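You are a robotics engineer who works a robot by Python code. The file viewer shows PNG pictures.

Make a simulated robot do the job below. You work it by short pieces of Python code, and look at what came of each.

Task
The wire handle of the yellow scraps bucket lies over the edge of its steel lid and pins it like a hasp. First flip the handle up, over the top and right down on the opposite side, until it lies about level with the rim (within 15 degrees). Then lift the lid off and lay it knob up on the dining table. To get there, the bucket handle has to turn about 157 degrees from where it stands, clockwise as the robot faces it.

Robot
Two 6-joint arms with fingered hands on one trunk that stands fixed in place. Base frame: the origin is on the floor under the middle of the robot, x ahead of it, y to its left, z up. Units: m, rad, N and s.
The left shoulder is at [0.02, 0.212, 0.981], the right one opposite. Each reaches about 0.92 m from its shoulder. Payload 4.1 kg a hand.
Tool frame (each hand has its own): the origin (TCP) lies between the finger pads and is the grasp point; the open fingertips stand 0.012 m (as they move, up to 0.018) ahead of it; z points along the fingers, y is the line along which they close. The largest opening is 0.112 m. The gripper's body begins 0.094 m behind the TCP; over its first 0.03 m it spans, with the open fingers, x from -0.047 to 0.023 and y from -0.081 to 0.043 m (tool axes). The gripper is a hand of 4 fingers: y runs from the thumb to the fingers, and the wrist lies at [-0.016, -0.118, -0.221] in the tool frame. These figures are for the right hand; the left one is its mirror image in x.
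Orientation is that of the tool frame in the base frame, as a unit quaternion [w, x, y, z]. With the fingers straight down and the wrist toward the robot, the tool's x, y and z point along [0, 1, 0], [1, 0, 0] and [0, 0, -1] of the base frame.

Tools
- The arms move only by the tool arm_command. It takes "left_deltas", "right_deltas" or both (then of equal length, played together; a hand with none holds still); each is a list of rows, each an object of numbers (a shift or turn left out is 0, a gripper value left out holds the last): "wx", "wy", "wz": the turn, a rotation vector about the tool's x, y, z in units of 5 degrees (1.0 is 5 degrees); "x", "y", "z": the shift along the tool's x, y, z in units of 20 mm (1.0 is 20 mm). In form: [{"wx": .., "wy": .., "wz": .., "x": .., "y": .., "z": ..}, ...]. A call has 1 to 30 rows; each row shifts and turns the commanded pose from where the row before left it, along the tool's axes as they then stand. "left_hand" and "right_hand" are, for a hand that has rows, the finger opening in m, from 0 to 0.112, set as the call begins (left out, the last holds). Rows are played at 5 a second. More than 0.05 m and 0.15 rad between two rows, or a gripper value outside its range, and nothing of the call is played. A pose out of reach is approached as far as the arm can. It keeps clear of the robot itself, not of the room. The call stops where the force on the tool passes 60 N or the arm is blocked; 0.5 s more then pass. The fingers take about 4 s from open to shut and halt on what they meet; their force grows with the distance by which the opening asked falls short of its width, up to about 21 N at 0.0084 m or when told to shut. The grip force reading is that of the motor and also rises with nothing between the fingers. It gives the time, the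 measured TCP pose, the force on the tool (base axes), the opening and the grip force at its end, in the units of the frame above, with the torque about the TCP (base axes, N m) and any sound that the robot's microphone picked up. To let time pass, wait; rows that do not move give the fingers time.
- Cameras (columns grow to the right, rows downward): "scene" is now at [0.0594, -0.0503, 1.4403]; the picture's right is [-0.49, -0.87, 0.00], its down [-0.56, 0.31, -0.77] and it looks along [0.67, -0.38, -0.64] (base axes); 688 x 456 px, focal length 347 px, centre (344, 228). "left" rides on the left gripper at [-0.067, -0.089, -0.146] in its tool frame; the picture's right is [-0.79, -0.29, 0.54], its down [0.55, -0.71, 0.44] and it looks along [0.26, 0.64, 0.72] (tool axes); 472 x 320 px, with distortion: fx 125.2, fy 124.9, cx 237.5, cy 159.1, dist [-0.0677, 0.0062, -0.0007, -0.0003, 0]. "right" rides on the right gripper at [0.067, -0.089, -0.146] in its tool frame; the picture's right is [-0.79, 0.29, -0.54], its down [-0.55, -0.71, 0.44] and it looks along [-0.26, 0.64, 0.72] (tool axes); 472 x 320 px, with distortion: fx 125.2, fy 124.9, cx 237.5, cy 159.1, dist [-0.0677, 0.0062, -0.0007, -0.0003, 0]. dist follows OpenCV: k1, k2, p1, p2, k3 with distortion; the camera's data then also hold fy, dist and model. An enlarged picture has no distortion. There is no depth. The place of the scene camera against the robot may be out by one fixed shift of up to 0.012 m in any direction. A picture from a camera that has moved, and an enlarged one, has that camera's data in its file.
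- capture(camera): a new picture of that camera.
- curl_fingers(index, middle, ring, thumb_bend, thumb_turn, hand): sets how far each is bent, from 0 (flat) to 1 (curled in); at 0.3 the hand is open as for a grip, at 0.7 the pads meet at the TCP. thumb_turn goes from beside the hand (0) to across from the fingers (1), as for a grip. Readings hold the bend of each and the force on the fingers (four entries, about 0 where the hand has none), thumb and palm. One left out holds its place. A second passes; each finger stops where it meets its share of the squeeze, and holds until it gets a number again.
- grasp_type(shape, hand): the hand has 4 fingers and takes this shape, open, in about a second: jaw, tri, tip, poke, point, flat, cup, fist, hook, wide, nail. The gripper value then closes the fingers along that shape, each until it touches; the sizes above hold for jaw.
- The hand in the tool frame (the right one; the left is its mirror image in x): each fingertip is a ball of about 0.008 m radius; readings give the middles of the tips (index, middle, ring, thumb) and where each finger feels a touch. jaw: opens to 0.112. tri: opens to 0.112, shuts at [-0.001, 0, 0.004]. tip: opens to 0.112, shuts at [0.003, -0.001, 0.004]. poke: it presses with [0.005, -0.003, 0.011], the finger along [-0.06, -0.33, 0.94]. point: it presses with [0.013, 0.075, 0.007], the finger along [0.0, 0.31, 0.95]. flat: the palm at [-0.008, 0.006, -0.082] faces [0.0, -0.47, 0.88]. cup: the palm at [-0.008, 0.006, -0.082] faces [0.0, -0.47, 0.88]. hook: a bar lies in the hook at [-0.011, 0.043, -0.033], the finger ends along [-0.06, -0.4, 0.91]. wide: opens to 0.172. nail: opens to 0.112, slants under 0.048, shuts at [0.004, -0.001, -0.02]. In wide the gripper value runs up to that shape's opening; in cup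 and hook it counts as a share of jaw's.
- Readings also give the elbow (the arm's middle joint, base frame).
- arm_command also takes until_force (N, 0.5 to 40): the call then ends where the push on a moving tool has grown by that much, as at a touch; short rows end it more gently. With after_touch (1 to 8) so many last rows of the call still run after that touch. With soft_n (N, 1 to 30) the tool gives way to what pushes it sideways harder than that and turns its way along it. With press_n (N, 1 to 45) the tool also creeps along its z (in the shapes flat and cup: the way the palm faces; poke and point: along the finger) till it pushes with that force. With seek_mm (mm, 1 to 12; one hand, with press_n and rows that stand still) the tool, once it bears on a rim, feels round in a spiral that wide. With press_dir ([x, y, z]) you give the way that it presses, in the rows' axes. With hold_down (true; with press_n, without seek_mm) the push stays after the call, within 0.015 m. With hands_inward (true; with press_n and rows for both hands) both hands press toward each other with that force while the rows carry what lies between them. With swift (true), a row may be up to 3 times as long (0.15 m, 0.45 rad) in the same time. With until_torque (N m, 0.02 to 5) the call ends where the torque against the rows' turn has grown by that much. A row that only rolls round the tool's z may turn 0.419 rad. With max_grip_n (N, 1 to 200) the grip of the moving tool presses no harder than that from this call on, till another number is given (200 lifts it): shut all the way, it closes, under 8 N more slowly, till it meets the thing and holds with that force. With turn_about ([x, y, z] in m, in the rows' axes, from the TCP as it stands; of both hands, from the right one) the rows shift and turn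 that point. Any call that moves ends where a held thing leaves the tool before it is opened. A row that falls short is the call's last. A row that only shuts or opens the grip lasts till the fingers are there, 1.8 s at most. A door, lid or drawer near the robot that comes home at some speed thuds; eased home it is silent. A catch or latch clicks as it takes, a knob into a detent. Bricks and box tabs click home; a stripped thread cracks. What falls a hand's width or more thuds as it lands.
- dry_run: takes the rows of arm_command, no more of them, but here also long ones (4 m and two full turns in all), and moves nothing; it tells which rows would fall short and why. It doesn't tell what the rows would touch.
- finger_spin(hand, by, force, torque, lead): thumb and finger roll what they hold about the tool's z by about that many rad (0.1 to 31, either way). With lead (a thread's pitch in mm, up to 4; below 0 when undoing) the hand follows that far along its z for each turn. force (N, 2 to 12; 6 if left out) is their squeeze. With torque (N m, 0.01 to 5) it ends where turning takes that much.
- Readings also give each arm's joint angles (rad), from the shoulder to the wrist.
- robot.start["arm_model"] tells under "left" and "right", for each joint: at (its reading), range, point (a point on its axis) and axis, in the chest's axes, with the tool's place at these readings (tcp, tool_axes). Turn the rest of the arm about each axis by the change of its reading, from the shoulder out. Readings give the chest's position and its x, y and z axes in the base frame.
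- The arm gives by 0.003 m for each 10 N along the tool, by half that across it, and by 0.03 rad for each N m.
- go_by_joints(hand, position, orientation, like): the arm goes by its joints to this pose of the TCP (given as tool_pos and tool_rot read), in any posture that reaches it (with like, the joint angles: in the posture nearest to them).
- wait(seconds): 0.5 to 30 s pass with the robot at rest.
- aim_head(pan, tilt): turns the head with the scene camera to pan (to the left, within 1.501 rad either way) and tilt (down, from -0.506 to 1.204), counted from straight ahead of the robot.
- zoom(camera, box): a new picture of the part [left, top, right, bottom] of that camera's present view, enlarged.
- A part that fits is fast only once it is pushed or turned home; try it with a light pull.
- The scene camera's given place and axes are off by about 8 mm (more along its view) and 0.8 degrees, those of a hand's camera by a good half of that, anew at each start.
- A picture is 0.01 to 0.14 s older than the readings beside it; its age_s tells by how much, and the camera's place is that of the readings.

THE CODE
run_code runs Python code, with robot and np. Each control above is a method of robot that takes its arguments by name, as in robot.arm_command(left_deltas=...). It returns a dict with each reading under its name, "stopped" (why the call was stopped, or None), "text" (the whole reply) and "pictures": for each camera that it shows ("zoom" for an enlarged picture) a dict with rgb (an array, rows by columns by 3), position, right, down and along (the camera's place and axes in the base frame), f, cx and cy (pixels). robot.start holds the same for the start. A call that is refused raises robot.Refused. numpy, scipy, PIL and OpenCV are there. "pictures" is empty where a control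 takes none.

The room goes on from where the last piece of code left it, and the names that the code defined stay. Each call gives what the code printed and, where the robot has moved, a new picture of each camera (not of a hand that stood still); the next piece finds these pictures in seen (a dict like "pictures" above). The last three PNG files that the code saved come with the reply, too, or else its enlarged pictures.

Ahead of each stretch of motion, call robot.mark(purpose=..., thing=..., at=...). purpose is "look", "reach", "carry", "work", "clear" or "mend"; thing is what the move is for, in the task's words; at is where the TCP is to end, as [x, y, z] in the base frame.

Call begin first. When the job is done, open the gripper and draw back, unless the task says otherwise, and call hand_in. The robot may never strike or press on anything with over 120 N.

Request:
begin()

```text
The code runs in /workdir/runs/start0.
time: 0.0
left_tool_pos: [0.3205, -0.0166, 1.2802]
left_tool_rot: [0.0, 0.83, 0.558, 0.0]
left_force: [0.1, 0.7, -0.1]
left_torque: [-0.02, 0.02, 0.01]
left_grip_width: 0.1119
left_gripper_force: 0.2
left_shape: jaw
left_bend: [0.3, 0.3, 0.3, 0.3, 0.97]
left_finger forces: [0.0, 0.0, 0.0, 0.0, 0.1, 0.0]
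left_fingertips: [[-0.0116, 0.0624, 0.0038], [0.0112, 0.0643, 0.0039], [0.0342, 0.064, 0.0001], [0.0002, -0.0636, 0.0016]]
left_joint angles: [-1.176, 0.195, 0.0, 1.365, -0.574, 1.421, 0.723]
left_elbow: [0.0599, 0.242, 1.3487]
right_tool_pos: [0.3066, -0.3486, 1.2625]
right_tool_rot: [0.0, 0.83, 0.557, 0.0]
right_force: [0.4, -0.8, -0.5]
right_torque: [0.01, -0.01, 0.01]
right_grip_width: 0.1118
right_gripper_force: 0.0
right_shape: jaw
right_bend: [0.3, 0.3, 0.3, 0.3, 0.97]
right_finger forces: [0.0, 0.0, 0.1, 0.0, 0.0, 0.0]
right_fingertips: [[0.0123, 0.0634, 0.0035], [-0.0111, 0.0638, 0.0036], [-0.0339, 0.0639, 0.0003], [-0.0008, -0.0647, 0.0021]]
right_joint angles: [-0.635, -0.298, 0.0, 1.641, -0.808, 1.569, 0.813]
right_elbow: [-0.0427, -0.3785, 1.3095]
chest position: [-0.0003, -0.001, 0.9802]
chest axes: [[1.0, 0.0, 0.0], [0.0, 1.0, 0.0], [0.0, 0.0, 1.0]]
head pan, tilt: [-0.511, 0.691]
at 0 s; pictures: scene, right, left
```

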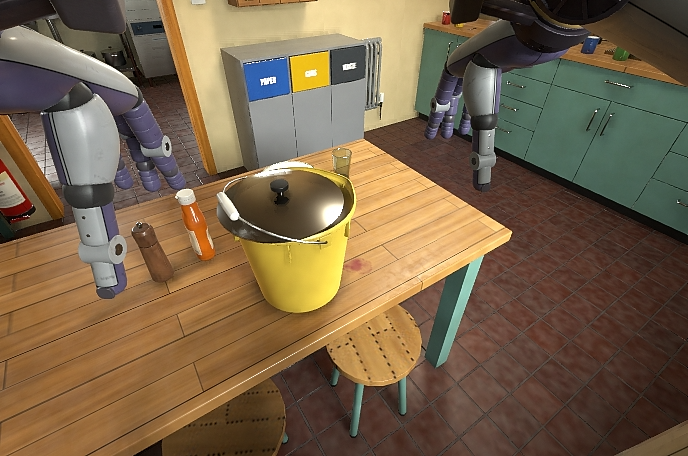

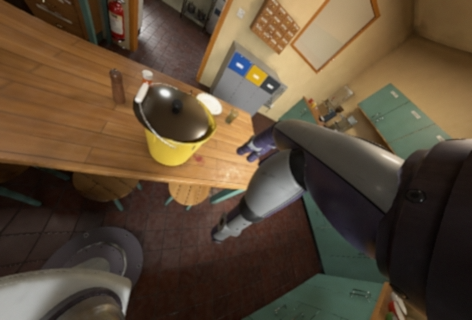

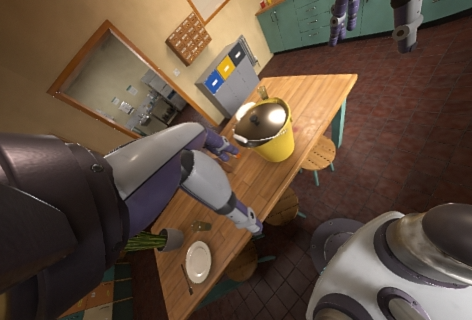

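```python
from PIL import Image
import pickle
S=robot.start
print(S.keys())
for k,p in S['pictures'].items():
    print(k,{a:b for a,b in p.items() if a!='rgb'})
print(S['arm_model'])
z1=robot.zoom(camera='scene',box=[200,140,380,320])
z2=robot.zoom(camera='right',box=[120,65,230,175])
z3=robot.zoom(camera='left',box=[220,85,310,175])
for z in (z1,z2,z3):
    p=z['pictures']['zoom'];print(p['rgb'].shape,{a:b for a,b in p.items() if a!='rgb'})
```

```text
dict_keys(['stopped', 'text', 'time', 'left_tool_pos', 'left_tool_rot', 'left_force', 'left_torque', 'left_grip_width', 'left_gripper_force', 'left_shape', 'left_bend', 'left_finger forces', 'left_fingertips', 'left_joint angles', 'left_elbow', 'right_tool_pos', 'right_tool_rot', 'right_force', 'right_torque', 'right_grip_width', 'right_gripper_force', 'right_shape', 'right_bend', 'right_finger forces', 'right_fingertips', 'right_joint angles', 'right_elbow', 'chest position', 'chest axes', 'head pan, tilt', 'pictures', 'arm_model'])
scene {'position': array([ 0.0594, -0.0503,  1.4403]), 'right': array([-0.4901, -0.8717,  0.    ]), 'down': array([-0.5554,  0.3123, -0.7707]), 'along': array([ 0.6718, -0.3777, -0.6372]), 'f': 347.0, 'cx': 344.0, 'cy': 228.0, 'age_s': 0.031}
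right {'position': array([ 0.2496, -0.2538,  1.4092]), 'right': array([-0.0345, -0.8429,  0.5369]), 'down': array([-0.8664, -0.2425, -0.4364]), 'along': array([ 0.4981, -0.4802, -0.722 ]), 'f': 125.2, 'cx': 237.5, 'cy': 159.1, 'fy': 124.9, 'dist': array([-0.0677,  0.0062, -0.0007, -0.0003,  0.    ]), 'model': 'radial', 'age_s': 0.049}
left {'position': array([ 0.2122, -0.0452,  1.4275]), 'right': array([-0.5657, -0.6244, -0.5387]), 'down': array([-0.4476,  0.7811, -0.4354]), 'along': array([ 0.6926, -0.0051, -0.7213]), 'f': 125.2, 'cx': 237.5, 'cy': 159.1, 'fy': 124.9, 'dist': array([-0.0677,  0.0062, -0.0007, -0.0003,  0.    ]), 'model': 'radial', 'age_s': 0.026}
{'left': {'at': [-1.17635, 0.19478, 0.0, 1.36415, -0.57421, 1.4214, 0.72187], 'range': [[-2.25147, 2.25147], [-1.46608, 2.05949], [0.0, 0.0], [0.03491, 2.56563], [-2.86234, 2.86234], [-2.00713, 2.00713], [-3.00197, 3.00197]], 'point': [[0.02, 0.1566, -0.1514], [0.02, 0.2119, 0.0], [0.0283, 0.2307, 0.1098], [0.0614, 0.2414, 0.3705], [0.0957, 0.1766, 0.434], [0.2175, 0.0428, 0.5214], [0.2564, 0.0269, 0.4655]], 'axis': [[0.0, 0.3429, 0.9394], [0.9232, 0.361, -0.1318], [0.0, 0.0, 0.0], [0.9232, 0.361, -0.1318], [-0.3843, 0.8631, -0.3278], [0.7727, 0.495, 0.3975], [-0.5569, 0.2279, 0.7987]], 'slides': [False, False, False, False, False, False, False], 'tcp': [0.3206, -0.0172, 0.3], 'tool_axes': [[0.3786, 0.9256, -0.0001], [0.9256, -0.3786, -0.0002], [-0.0002, 0.0, -1.0]]}, 'right': {'at': [-0.6353, -0.29932, 0.0, 1.63991, -0.80826, 1.5694, 0.81332], 'range': [[-2.25147, 2.25147], [-1.46608, 2.05949], [0.0, 0.0], [0.03491, 2.56563], [-2.86234, 2.86234], [-2.00713, 2.00713], [-3.00197, 3.00197]], 'point': [[0.02, -0.1566, -0.1514], [0.02, -0.2119, 0.0], [-0.0065, -0.2669, 0.0935], [-0.0404, -0.3794, 0.3289], [0.0233,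 -0.3544, 0.3975], [0.1903, -0.3192, 0.5036], [0.2293, -0.3352, 0.4477]], 'axis': [[0.0, 0.3429, -0.9394], [-0.5934, 0.7561, 0.276], [0.0, 0.0, 0.0], [-0.5934, 0.7561, 0.276], [0.7837, 0.4645, 0.4125], [-0.2771, 0.8557, -0.4371], [0.5571, -0.2276, -0.7987]], 'slides': [False, False, False, False, False, False, False], 'tcp': [0.306, -0.3487, 0.2823], 'tool_axes': [[0.3784, 0.9256, 0.0002], [0.9257, -0.3784, 0.0], [0.0, 0.0002, -1.0]]}}
(456, 688, 3) {'position': array([ 0.0594, -0.0503,  1.4403]), 'right': array([-0.4901, -0.8717,  0.    ]), 'down': array([-0.5554,  0.3123, -0.7707]), 'along': array([ 0.6718, -0.3777, -0.6372]), 'f': 879.0, 'cx': 480.8, 'cy': 222.9, 'age_s': 0.031}
(319, 472, 3) {'position': array([ 0.2496, -0.2538,  1.4092]), 'right': array([-0.0345, -0.8429,  0.5369]), 'down': array([-0.8664, -0.2425, -0.4364]), 'along': array([ 0.4981, -0.4802, -0.722 ]), 'f': 328.3, 'cx': 416.7, 'cy': 274.0, 'age_s': 0.049}
(319, 472, 3) {'position': array([ 0.2122, -0.0452,  1.4275]), 'right': array([-0.5657, -0.6244, -0.5387]), 'down': array([-0.4476,  0.7811, -0.4354]), 'along': array([ 0.6926, -0.0051, -0.7213]), 'f': 423.4, 'cx': 137.6, 'cy': 263.5, 'age_s': 0.026}
at 0 s; pictures: 002_zoom.png, 003_zoom.png, 004_zoom.png
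```

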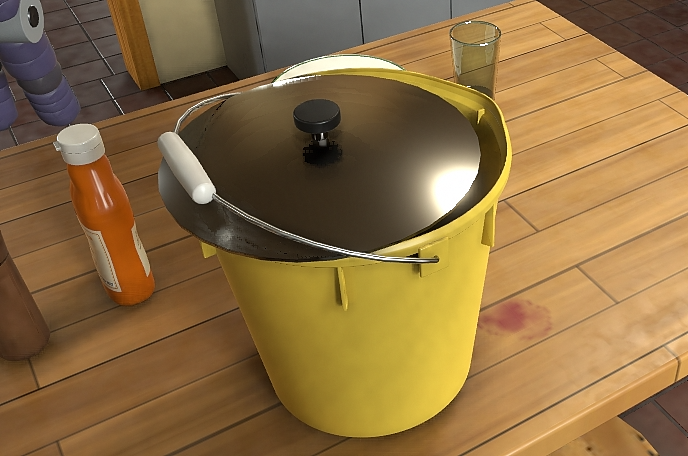

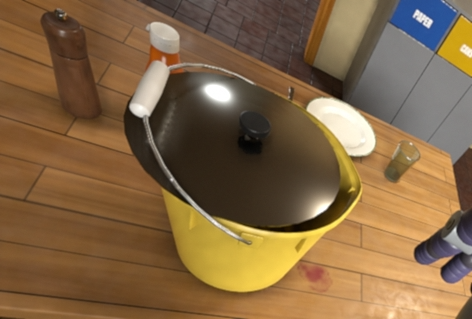

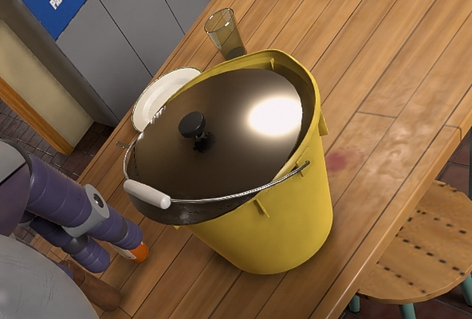

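```python
Z={}
def zm(name,cam,box,up=1.5):
    p=robot.zoom(camera=cam,box=box)['pictures']['zoom'];Z[name]=p
    im=Image.fromarray(p['rgb']);im=im.resize((int(im.width*up),int(im.height*up)),Image.LANCZOS);im.save(name+'.png');p['up']=up
    print(name,p['rgb'].shape,p['f'],p['cx'],p['cy'])
    return p
zm('a','scene',[208,155,364,259],2)
zm('b','right',[125,75,225,150],3)
zm('c','left',[225,92,305,166],3)
```

```text
a (456, 688, 3) 1521.4 598.3 320.1
b (319, 472, 3) 480.7 496.4 353.9
c (319, 472, 3) 517.7 116.9 289.3
at 0 s; pictures: a.png, b.png, c.png
```

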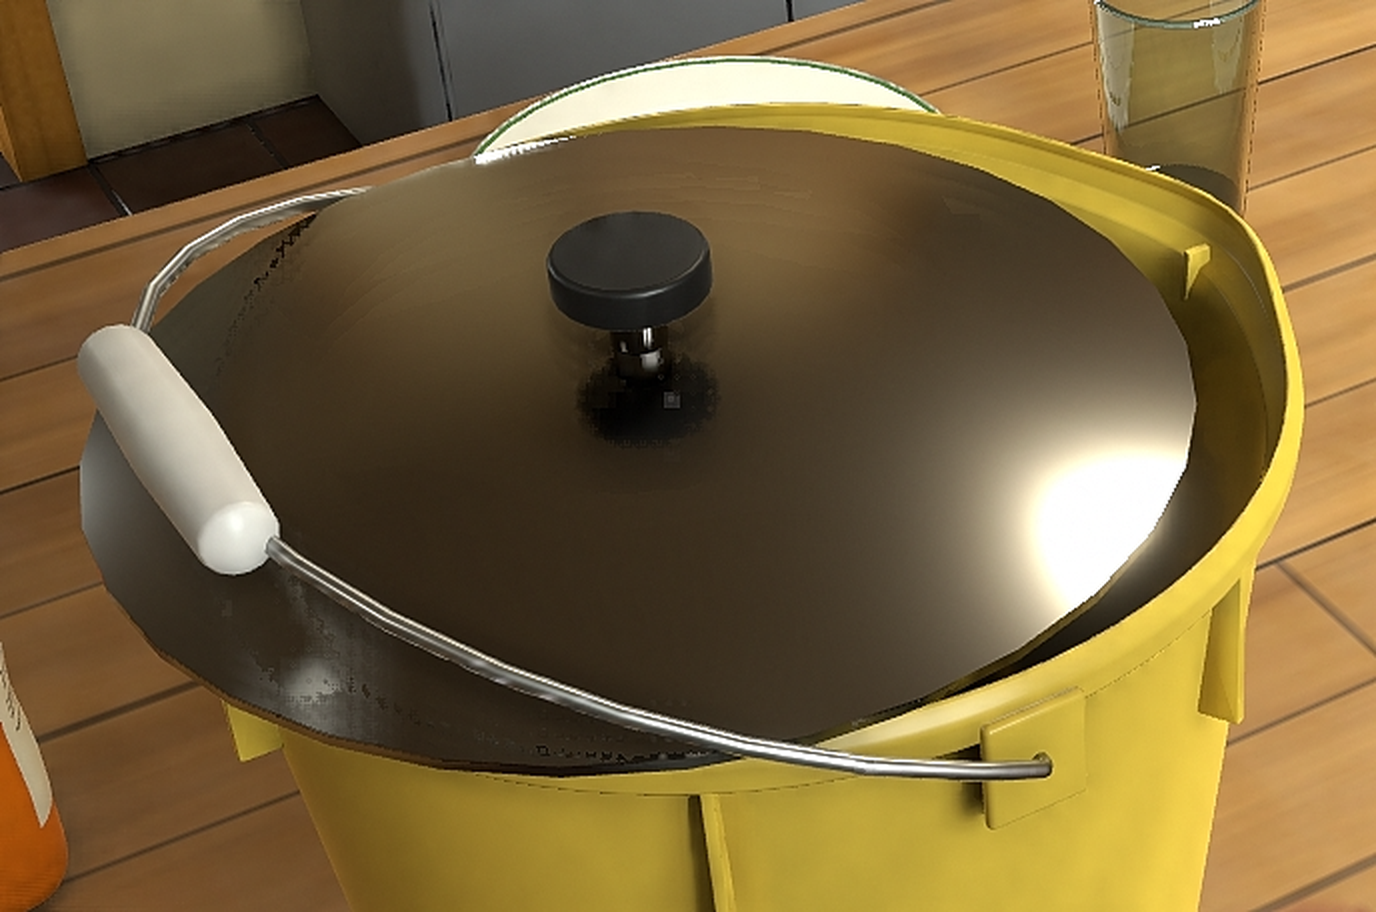

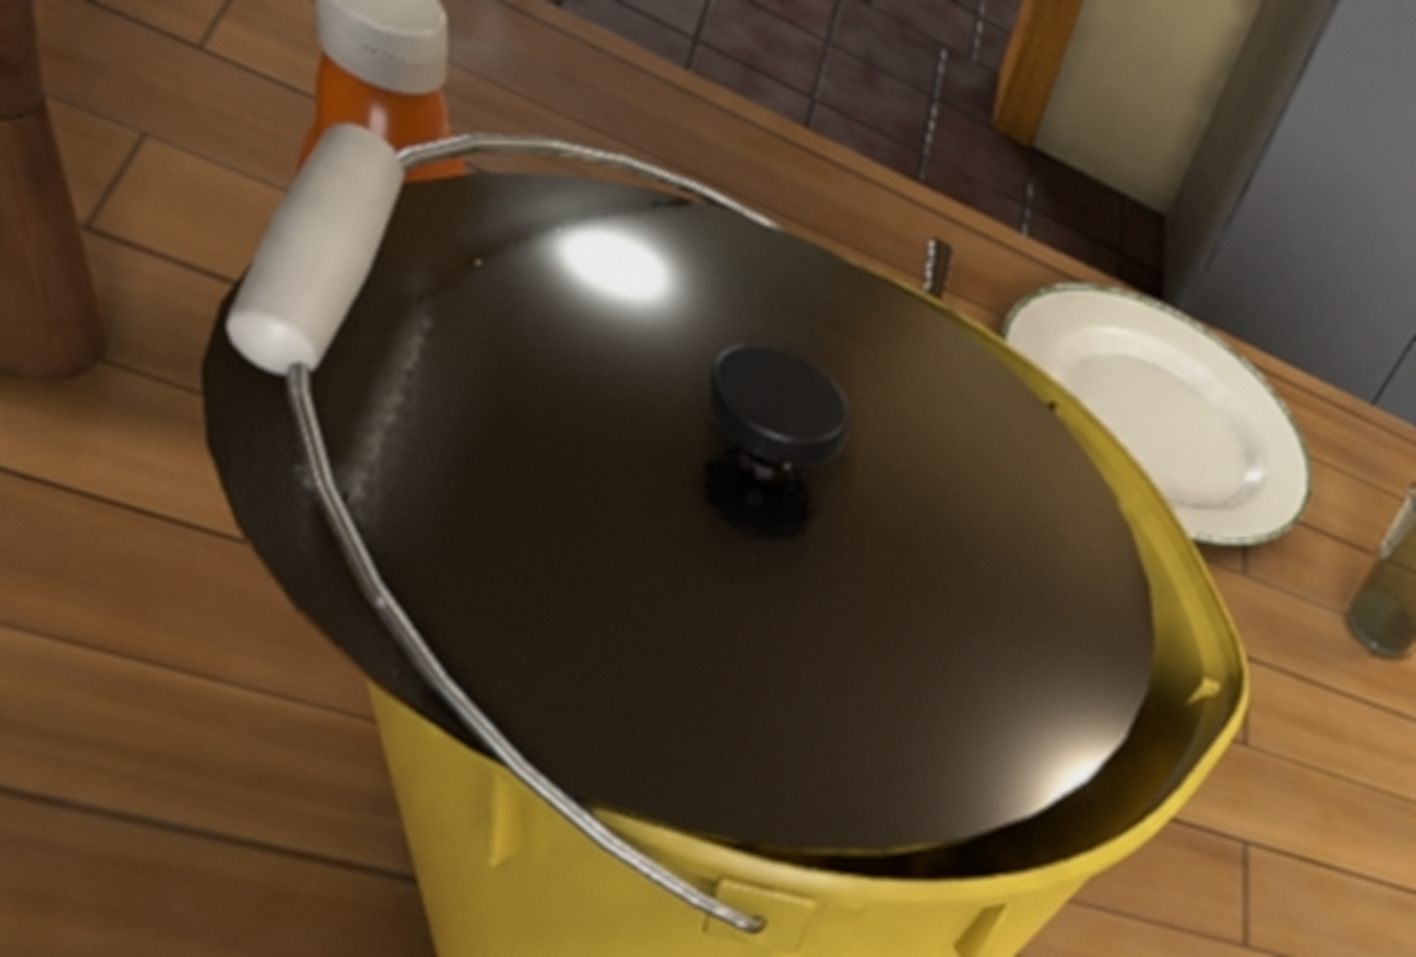

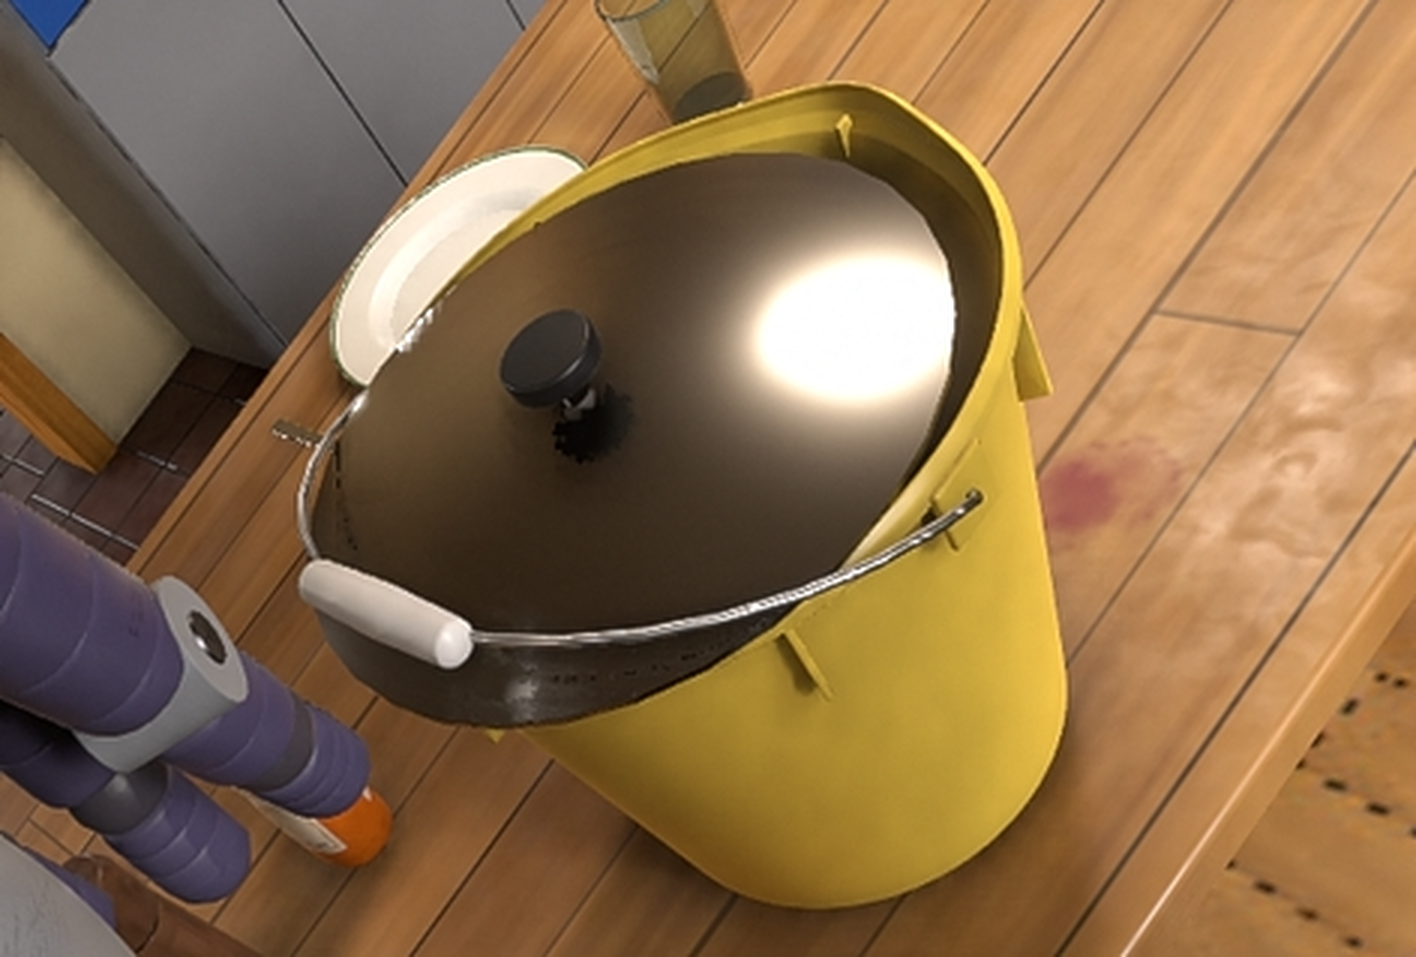

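```python
def ray(p,uv):
    up=p.get('up',1)
    u=(uv[0]+.5)/up-.5;v=(uv[1]+.5)/up-.5
    x=(u-p['cx'])/p['f'];y=(v-p['cy'])/p.get('fy',p['f'])
    if 'dist' in p:
        import cv2
        K=np.array([[p['f'],0,p['cx']],[0,p['fy'],p['cy']],[0,0,1]])
        x,y=cv2.undistortPointsIter(np.array([[[u,v]]],float),K,np.array(p['dist']),None,None,(3,100,1e-9))[0,0]
    d=p['along']+x*p['right']+y*p['down'];return np.array(p['position']),d/np.linalg.norm(d)
def proj(p,X):
    X=np.atleast_2d(X)-p['position'];z=X@p['along'];x=X@p['right']/z;y=X@p['down']/z
    if 'dist' in p:
        k1,k2,p1,p2,k3=p['dist'];r2=x*x+y*y;s=1+k1*r2+k2*r2**2
        x,y=x*s+2*p1*x*y+p2*(r2+2*x*x),y*s+p1*(r2+2*y*y)+2*p2*x*y
    up=p.get('up',1)
    return np.stack([(x*p['f']+p['cx']+.5)*up-.5,(y*p.get('fy',p['f'])+p['cy']+.5)*up-.5],-1)
def tri(obs):
    A=np.zeros((3,3));b=np.zeros(3)
    for n,uv in obs.items():
        o,d=ray(Z[n],uv);M=np.eye(3)-np.outer(d,d);A+=M;b+=M@o
    X=np.linalg.solve(A,b)
    res=[]
    for n,uv in obs.items():
        o,d=ray(Z[n],uv);res.append(round(1000*np.linalg.norm(np.cross(X-o,d)),1))
    return X,res
def onz(p,uv,z):
    o,d=ray(p,uv);return o+d*(z-o[2])/d[2]
np.set_printoptions(precision=4,suppress=True)
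P={'knob':dict(a=(629,251),b=(779,392),c=(546,352)),
'piv':dict(a=(1045,767),b=(755,923),c=(975,497)),
'gripnear':dict(a=(238,538),b=(270,343),c=(455,643)),
'wirein':dict(a=(272,547),b=(297,370),c=(472,637)),
'wirefar':dict(a=(140,330),b=(402,160),c=(315,562)),
'spoutrib':dict(a=(1197,250),b=(1210,685),c=(845,120)),
'earBL':dict(a=(990,828),b=(706,935),c=(955,549)),
'earTR':dict(a=(1082,688),b=(814,900),c=(978,438)),
'ribtop':dict(a=(708,797),b=(500,768),c=(790,634)),
}
for k,v in P.items(): print(k,*tri(v))
zm('d','scene',[110,165,260,300],2)
zm('e','scene',[300,120,520,300],2)
zm('f','right',[90,50,260,200],3)
```

```text
knob [ 0.6456 -0.2331  1.0662] [np.float64(5.4), np.float64(3.8), np.float64(4.6)]
piv [ 0.5033 -0.2656  1.0027] [np.float64(4.9), np.float64(1.6), np.float64(4.7)]
gripnear [ 0.5968 -0.1259  1.0568] [np.float64(5.6), np.float64(4.2), np.float64(4.9)]
wirein [ 0.5955 -0.1317  1.053 ] [np.float64(5.4), np.float64(3.9), np.float64(4.7)]
wirefar [ 0.6874 -0.1278  1.0545] [np.float64(4.9), np.float64(3.3), np.float64(4.0)]
spoutrib [ 0.658  -0.3937  1.0096] [np.float64(7.4), np.float64(2.2), np.float64(5.6)]
earBL [ 0.5063 -0.2538  0.9871] [np.float64(5.0), np.float64(0.2), np.float64(4.9)]
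earTR [ 0.508  -0.2781  1.0161] [np.float64(5.1), np.float64(1.5), np.float64(4.7)]
ribtop [ 0.5246 -0.1959  1.0087] [np.float64(4.7), np.float64(3.8), np.float64(4.6)]
d (456, 688, 3) 1172.1 881.1 212.8
e (456, 688, 3) 879.0 176.8 273.6
f (319, 472, 3) 230.5 372.2 234.1
at 0 s; pictures: d.png, e.png, f.png
```

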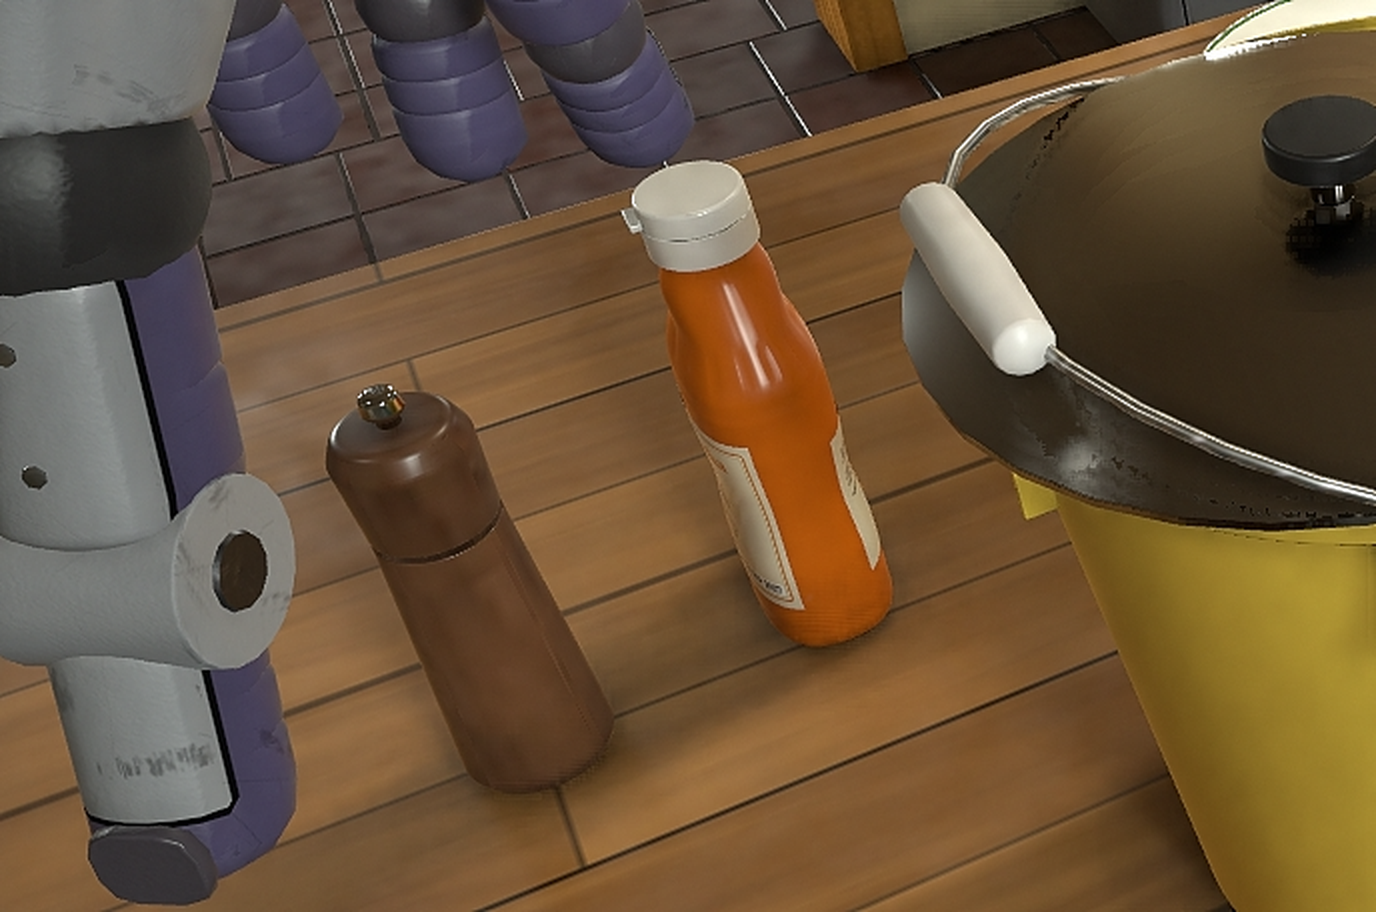

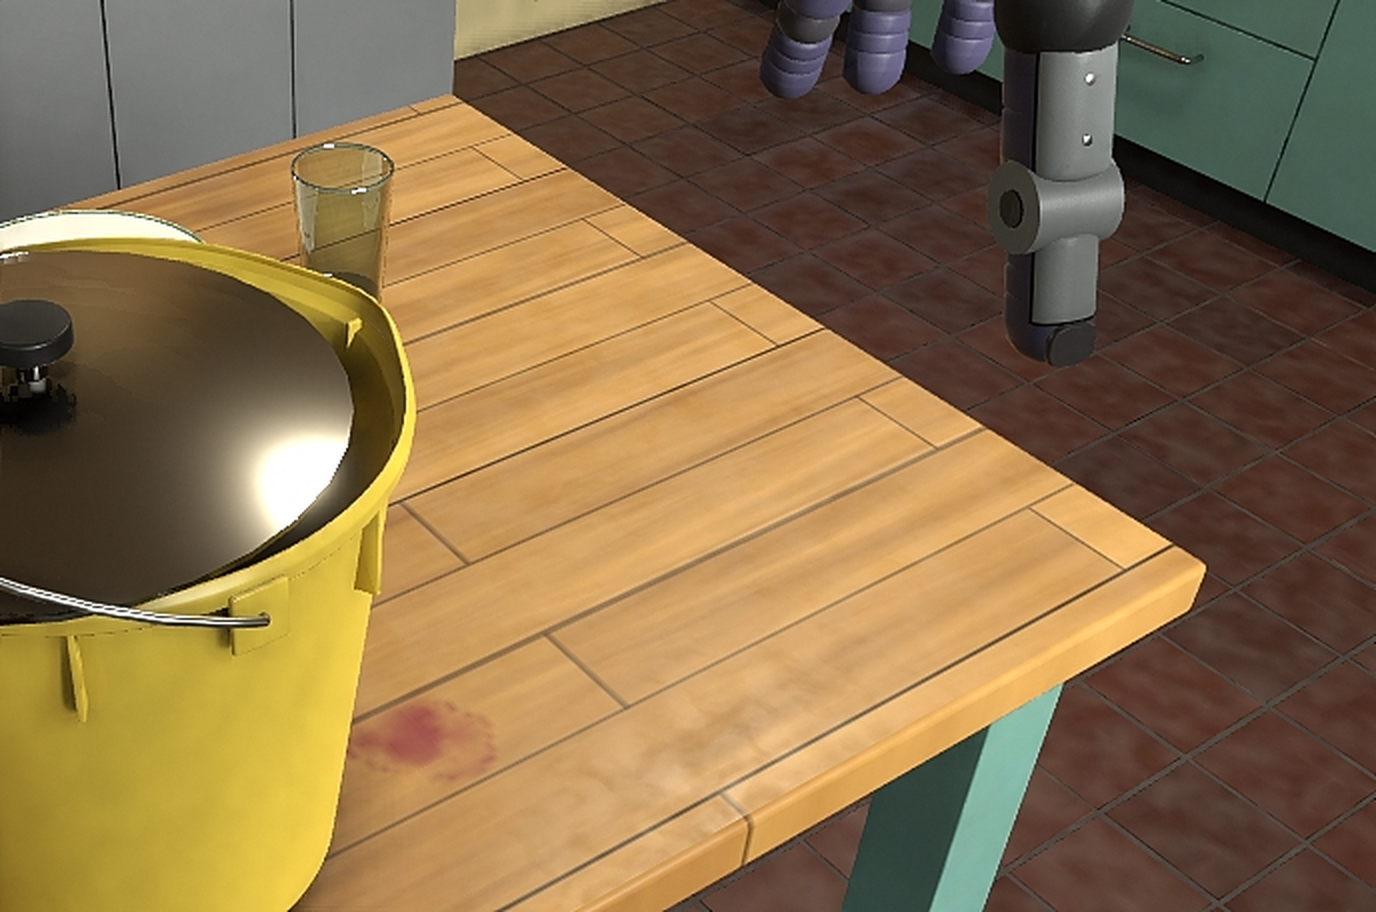

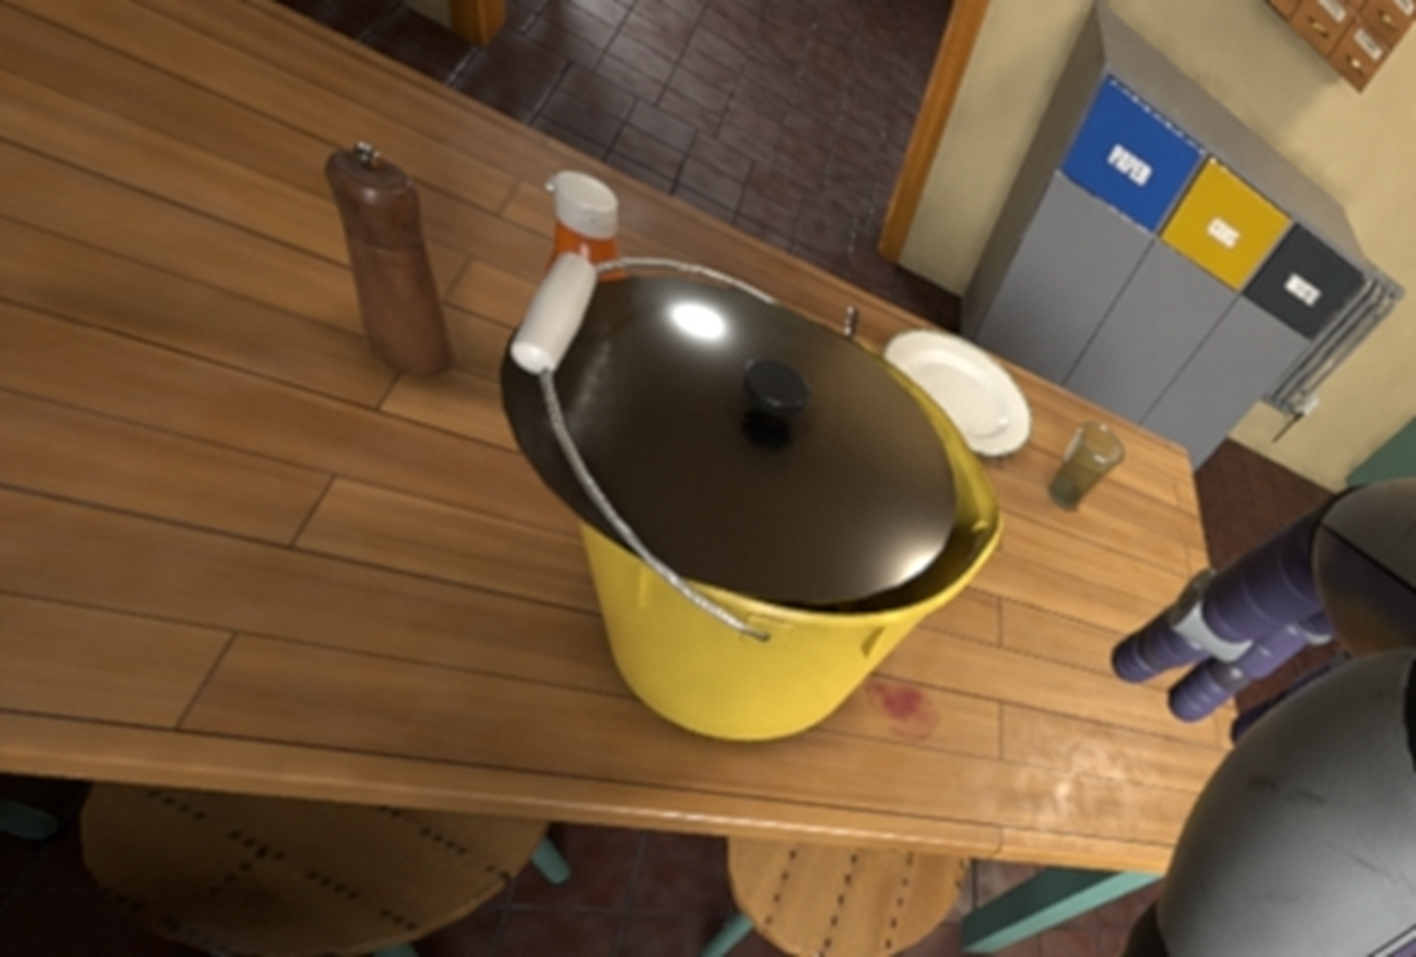

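```python
zm('g','left',[240,60,370,190],3)
zm('h','left',[130,130,300,310],3)
zm('i','scene',[0,230,344,456],2)
```

```text
g (319, 472, 3) 272.1 69.3 245.1
h (319, 472, 3) 191.0 277.8 46.8
i (456, 688, 3) 694.0 688.0 0.0
at 0 s; pictures: g.png, h.png, i.png
```

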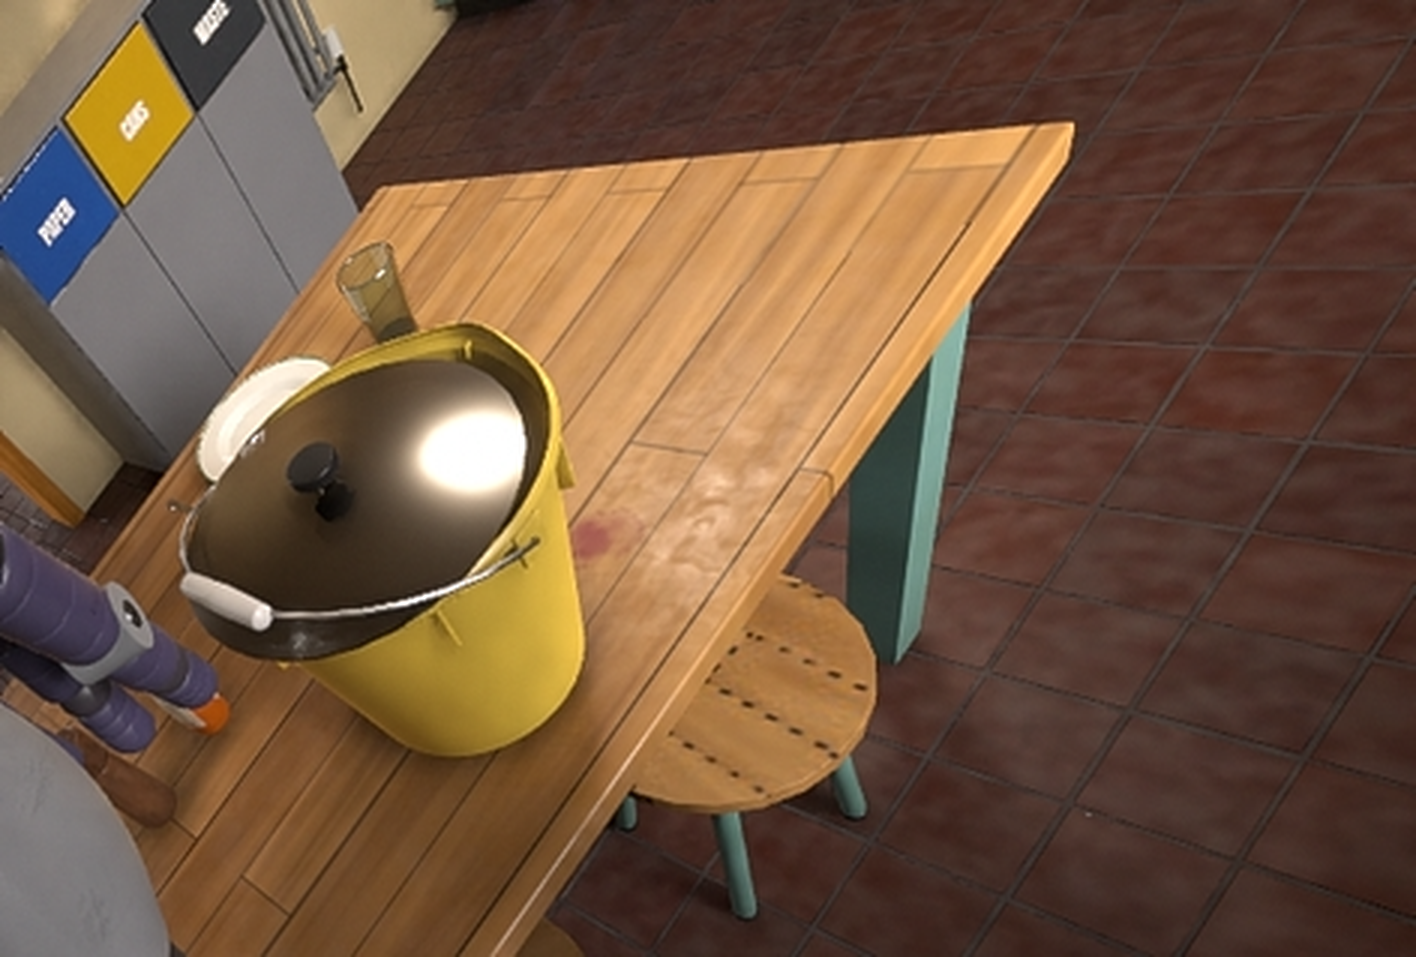

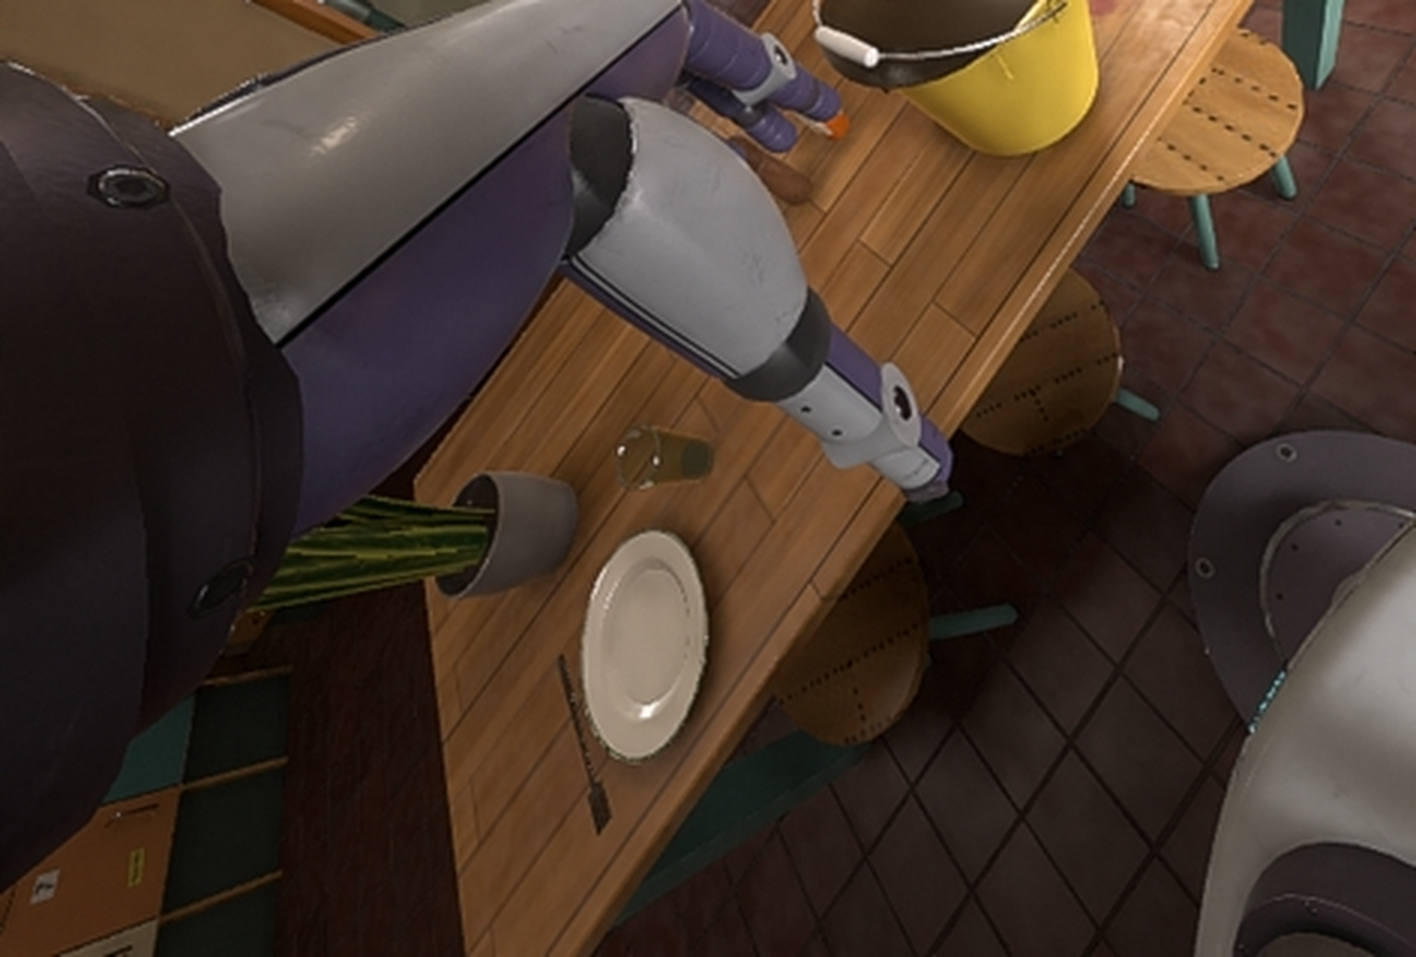

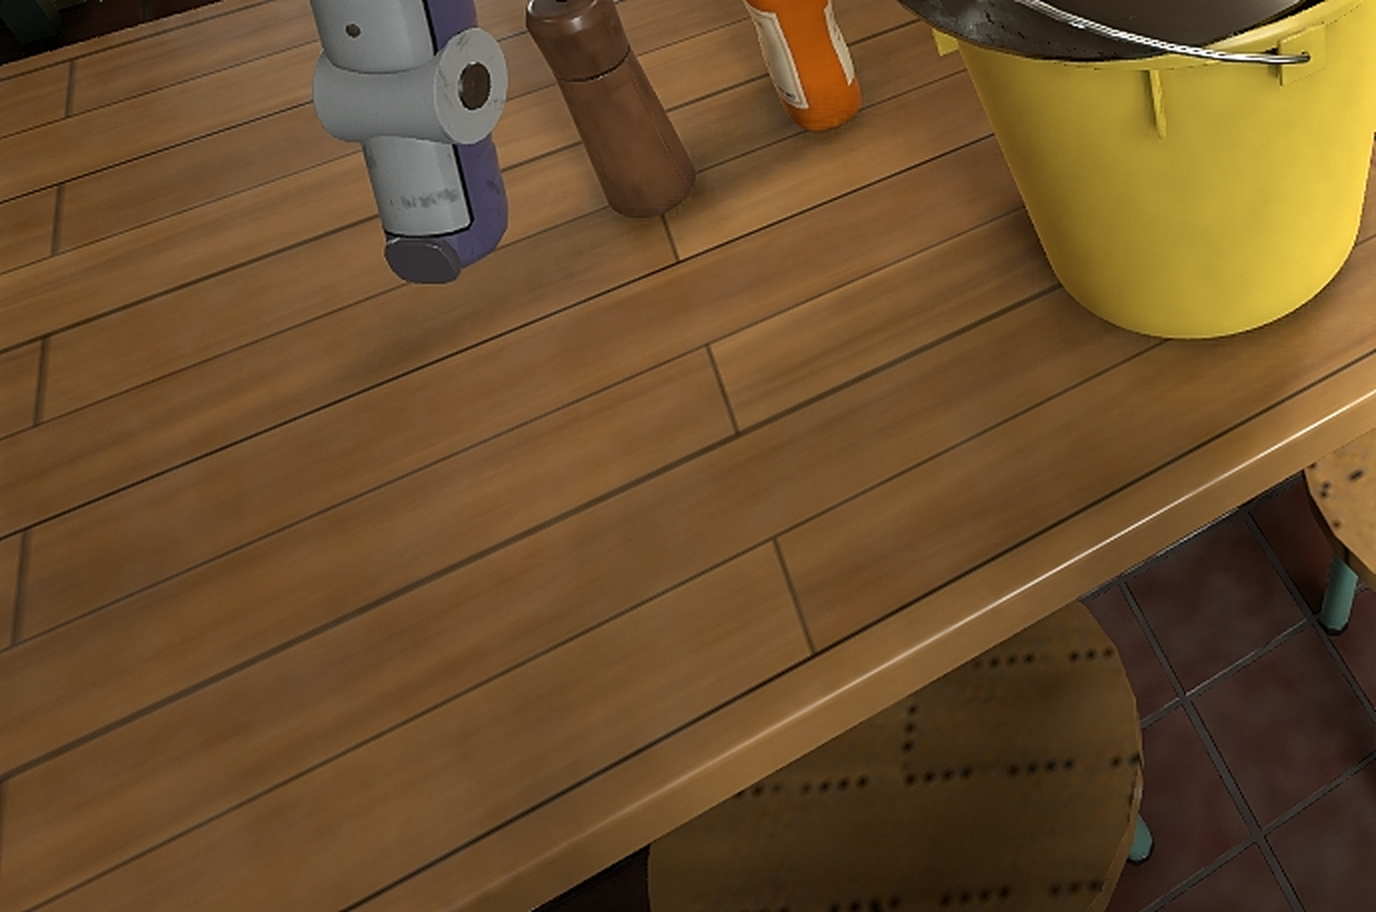

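```python
from scipy.optimize import least_squares
from scipy.spatial.transform import Rotation as Rot
CAM=dict(a='scene',d='scene',e='scene',i='scene',b='right',f='right',c='left',g='left',h='left')
Z['s0']=dict(S['pictures']['scene']);CAM['s0']='scene'
P.update({
'T1':dict(i=(708,345),f=(334,476),g=(244,877),h=(859,239)),
'T2':dict(i=(737,433),f=(293,545),g=(290,914),h=(892,265)),
'T3':dict(i=(776,538),f=(235,633),h=(933,302)),
'T4':dict(i=(814,653),f=(177,727),h=(977,337)),
'T5':dict(d=(583,865),f=(380,409),g=(196,838)),
'T6':dict(e=(548,634),f=(1001,702),c=(1158,313)),
'T7':dict(e=(628,707),c=(1300,333)),
'T8':dict(e=(722,792),f=(1000,826),g=(802,469)),
'T9':dict(e=(405,503),f=(1000,597)),
'T10':dict(e=(468,563),f=(1001,646)),
'T11':dict(e=(452,94),f=(1187,447),g=(383,187)),
'T12':dict(e=(1030,508),g=(908,171)),
'T13':dict(e=(1124,569),g=(1005,166)),
'y1':dict(s0=(290,57),f=(1212,158),g=(65,119)),
'y2':dict(s0=(329,51),f=(1290,221),g=(140,22)),
'y3':dict(s0=(330.5,85),f=(1240,294),g=(194,115)),
'y4':dict(s0=(293,92),f=(1162,237),g=(124,205)),
'pepper':dict(d=(379,398),f=(366,151)),
'ketchup':dict(d=(688,190),f=(585,189)),
})
def corr(p,c):
    q=dict(p);R=np.stack([p['right'],p['down'],p['along']],1)
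    q['position']=p['position']+R@c[:3];R2=R@Rot.from_rotvec(c[3:6]).as_matrix()
    q['right'],q['down'],q['along']=R2.T;return q
def Rq(q): return Rot.from_quat([q[1],q[2],q[3],q[0]]).as_matrix()
def qR(R):
    q=Rot.from_matrix(R).as_quat();return [float(q[3]),float(q[0]),float(q[1]),float(q[2])]
cams=['scene','right','left']
KN=[]
def tipw(r,h): return np.array(r[h+'_tool_pos'])+np.array(r[h+'_fingertips'])@Rq(r[h+'_tool_rot']).T
print(proj(Z['d'],tipw(S,'left')),proj(Z['e'],tipw(S,'right')))
print(proj(Z['c'],tipw(S,'left')),proj(Z['h'],tipw(S,'left')),proj(Z['f'],tipw(S,'right')))
def BA():
    names=list(P);X0=np.array([tri(P[n])[0] for n in names])
    def f(x):
        C={c:x[6*i:6*i+6] for i,c in enumerate(cams)};zt=x[18];X=x[19:].reshape(-1,3)
        ZZ={n:corr(Z[n],C[CAM[n]]) for n in CAM}
        r=[]
        for c in cams:
            s=1 if c=='scene' else .55
            r+=list(C[c][:3]/(s*np.array([.005,.005,.008])))+list(C[c][3:]/(s*.009))
        for n,Xi in zip(names,X):
            for v,uv in P[n].items():
                sg={'scene':.0012,'right':.0025,'left':.002}[CAM[v]]*Z[v]['f']*Z[v].get('up',1)
                r+=list((proj(ZZ[v],Xi)[0]-uv)/sg)
            if n[0]=='T': r.append((Xi[2]-zt)/.0005)
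        for v,uv,Xk,sg in KN:
            o,d=ray(ZZ[v],uv);r+=list(np.cross(Xk-o,d)/sg)
        return np.array(r)
    s=least_squares(f,np.r_[np.zeros(18),.76,X0.ravel()],loss='soft_l1',x_scale='jac')
    x=s.x;C={c:x[6*i:6*i+6] for i,c in enumerate(cams)}
    cov=np.linalg.inv(s.jac.T@s.jac);sd=np.sqrt(np.diag(cov))
    print('cost',s.cost,len(s.fun),'table',x[18],sd[18]);print(C)
    W=dict(zip(names,x[19:].reshape(-1,3)))
    for n,sdd in zip(names,sd[19:].reshape(-1,3)): print(n,W[n],sdd)
    return C,W,x[18]
C,W,zt=BA()
```

```text
[[622.8877  65.9182]
 [450.4682  70.2767]
 [257.8481  57.8382]
 [147.0638 753.9269]] [[ 827.2903   30.7523]
 [ 916.2472   25.7994]
 [1005.5512    8.5648]
 [1108.694   287.2592]]
[[ 305.8526  791.3316]
 [ 181.0517  870.9245]
 [  47.7084  946.8906]
 [ 563.2398 1790.6245]] [[817.4851 112.782 ]
 [771.4411 142.1469]
 [722.2455 170.1738]
 [912.4454 481.4606]] [[1135.7414  663.5242]
 [1192.1349  703.4248]
 [1250.8287  736.7998]
 [1019.1892 1122.8359]]
cost 20.312021515154964 189 table 0.7617400018265027 0.02074661766021461
{'scene': array([ 0.001 , -0.0069, -0.0058,  0.0002,  0.0092,  0.0034]), 'right': array([-0.0017,  0.0009,  0.0072,  0.0034,  0.0047, -0.0045]), 'left': array([-0.0005, -0.0002, -0.0023,  0.0001, -0.0024,  0.0022])}
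knob [ 0.6422 -0.2365  1.0708] [0.0134 0.0049 0.0119]
piv [ 0.5028 -0.2693  1.0058] [0.0097 0.0055 0.0135]
gripnear [ 0.5975 -0.13    1.0582] [0.0122 0.0031 0.0122]
wirein [ 0.5959 -0.1358  1.0547] [0.0122 0.0032 0.0123]
wirefar [ 0.6855 -0.1323  1.0578] [0.0148 0.0034 0.0123]
spoutrib [ 0.6523 -0.3946  1.0167] [0.0141 0.009  0.0136]
earBL [ 0.5067 -0.2577  0.9895] [0.0098 0.0052 0.0139]
earTR [ 0.5069 -0.2815  1.0199] [0.0098 0.0057 0.0131]
ribtop [ 0.5248 -0.2001  1.0106] [0.0103 0.004  0.0134]
T1 [0.696  0.04   0.7618] [0.0157 0.0056 0.0208]
T2 [0.6265 0.0356 0.7617] [0.0137 0.0054 0.0208]
T3 [0.5486 0.0314 0.7618] [0.0115 0.0053 0.0208]
T4 [0.4774 0.0272 0.7618] [0.0096 0.0051 0.0207]
T5 [0.7746 0.0444 0.7617] [0.0179 0.0059 0.0208]
T6 [ 0.6549 -0.5258  0.7617] [0.0145 0.0129 0.0208]
T7 [ 0.584  -0.5302  0.7617] [0.0126 0.0131 0.0208]
T8 [ 0.5074 -0.5348  0.7618] [0.0105 0.0131 0.0207]
T9 [ 0.8023 -0.5175  0.7617] [0.0188 0.0128 0.0208]
T10 [ 0.7321 -0.521   0.7617] [0.0167 0.0129 0.0208]
T11 [ 1.2881 -0.861   0.7617] [0.0334 0.0231 0.0208]
T12 [ 0.6027 -0.8598  0.7617] [0.0134 0.0225 0.0208]
T13 [ 0.5316 -0.8632  0.7617] [0.0115 0.0225 0.0208]
y1 [ 2.4505 -1.0062  0.8436] [0.1231 0.0499 0.0327]
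y2 [ 2.4117 -1.2827  0.8572] [0.1364 0.0729 0.0355]
y3 [ 2.5413 -1.3586  0.5812] [0.1612 0.0866 0.0578]
y4 [ 2.4614 -1.0105  0.608 ] [0.133  0.0538 0.0481]
pepper [0.8478 0.0485 0.9367] [0.0201 0.0059 0.0162]
ketchup [ 0.8829 -0.0684  0.9643] [0.0211 0.0041 0.0154]
at 0 s; pictures: none, as the robot has not moved
```

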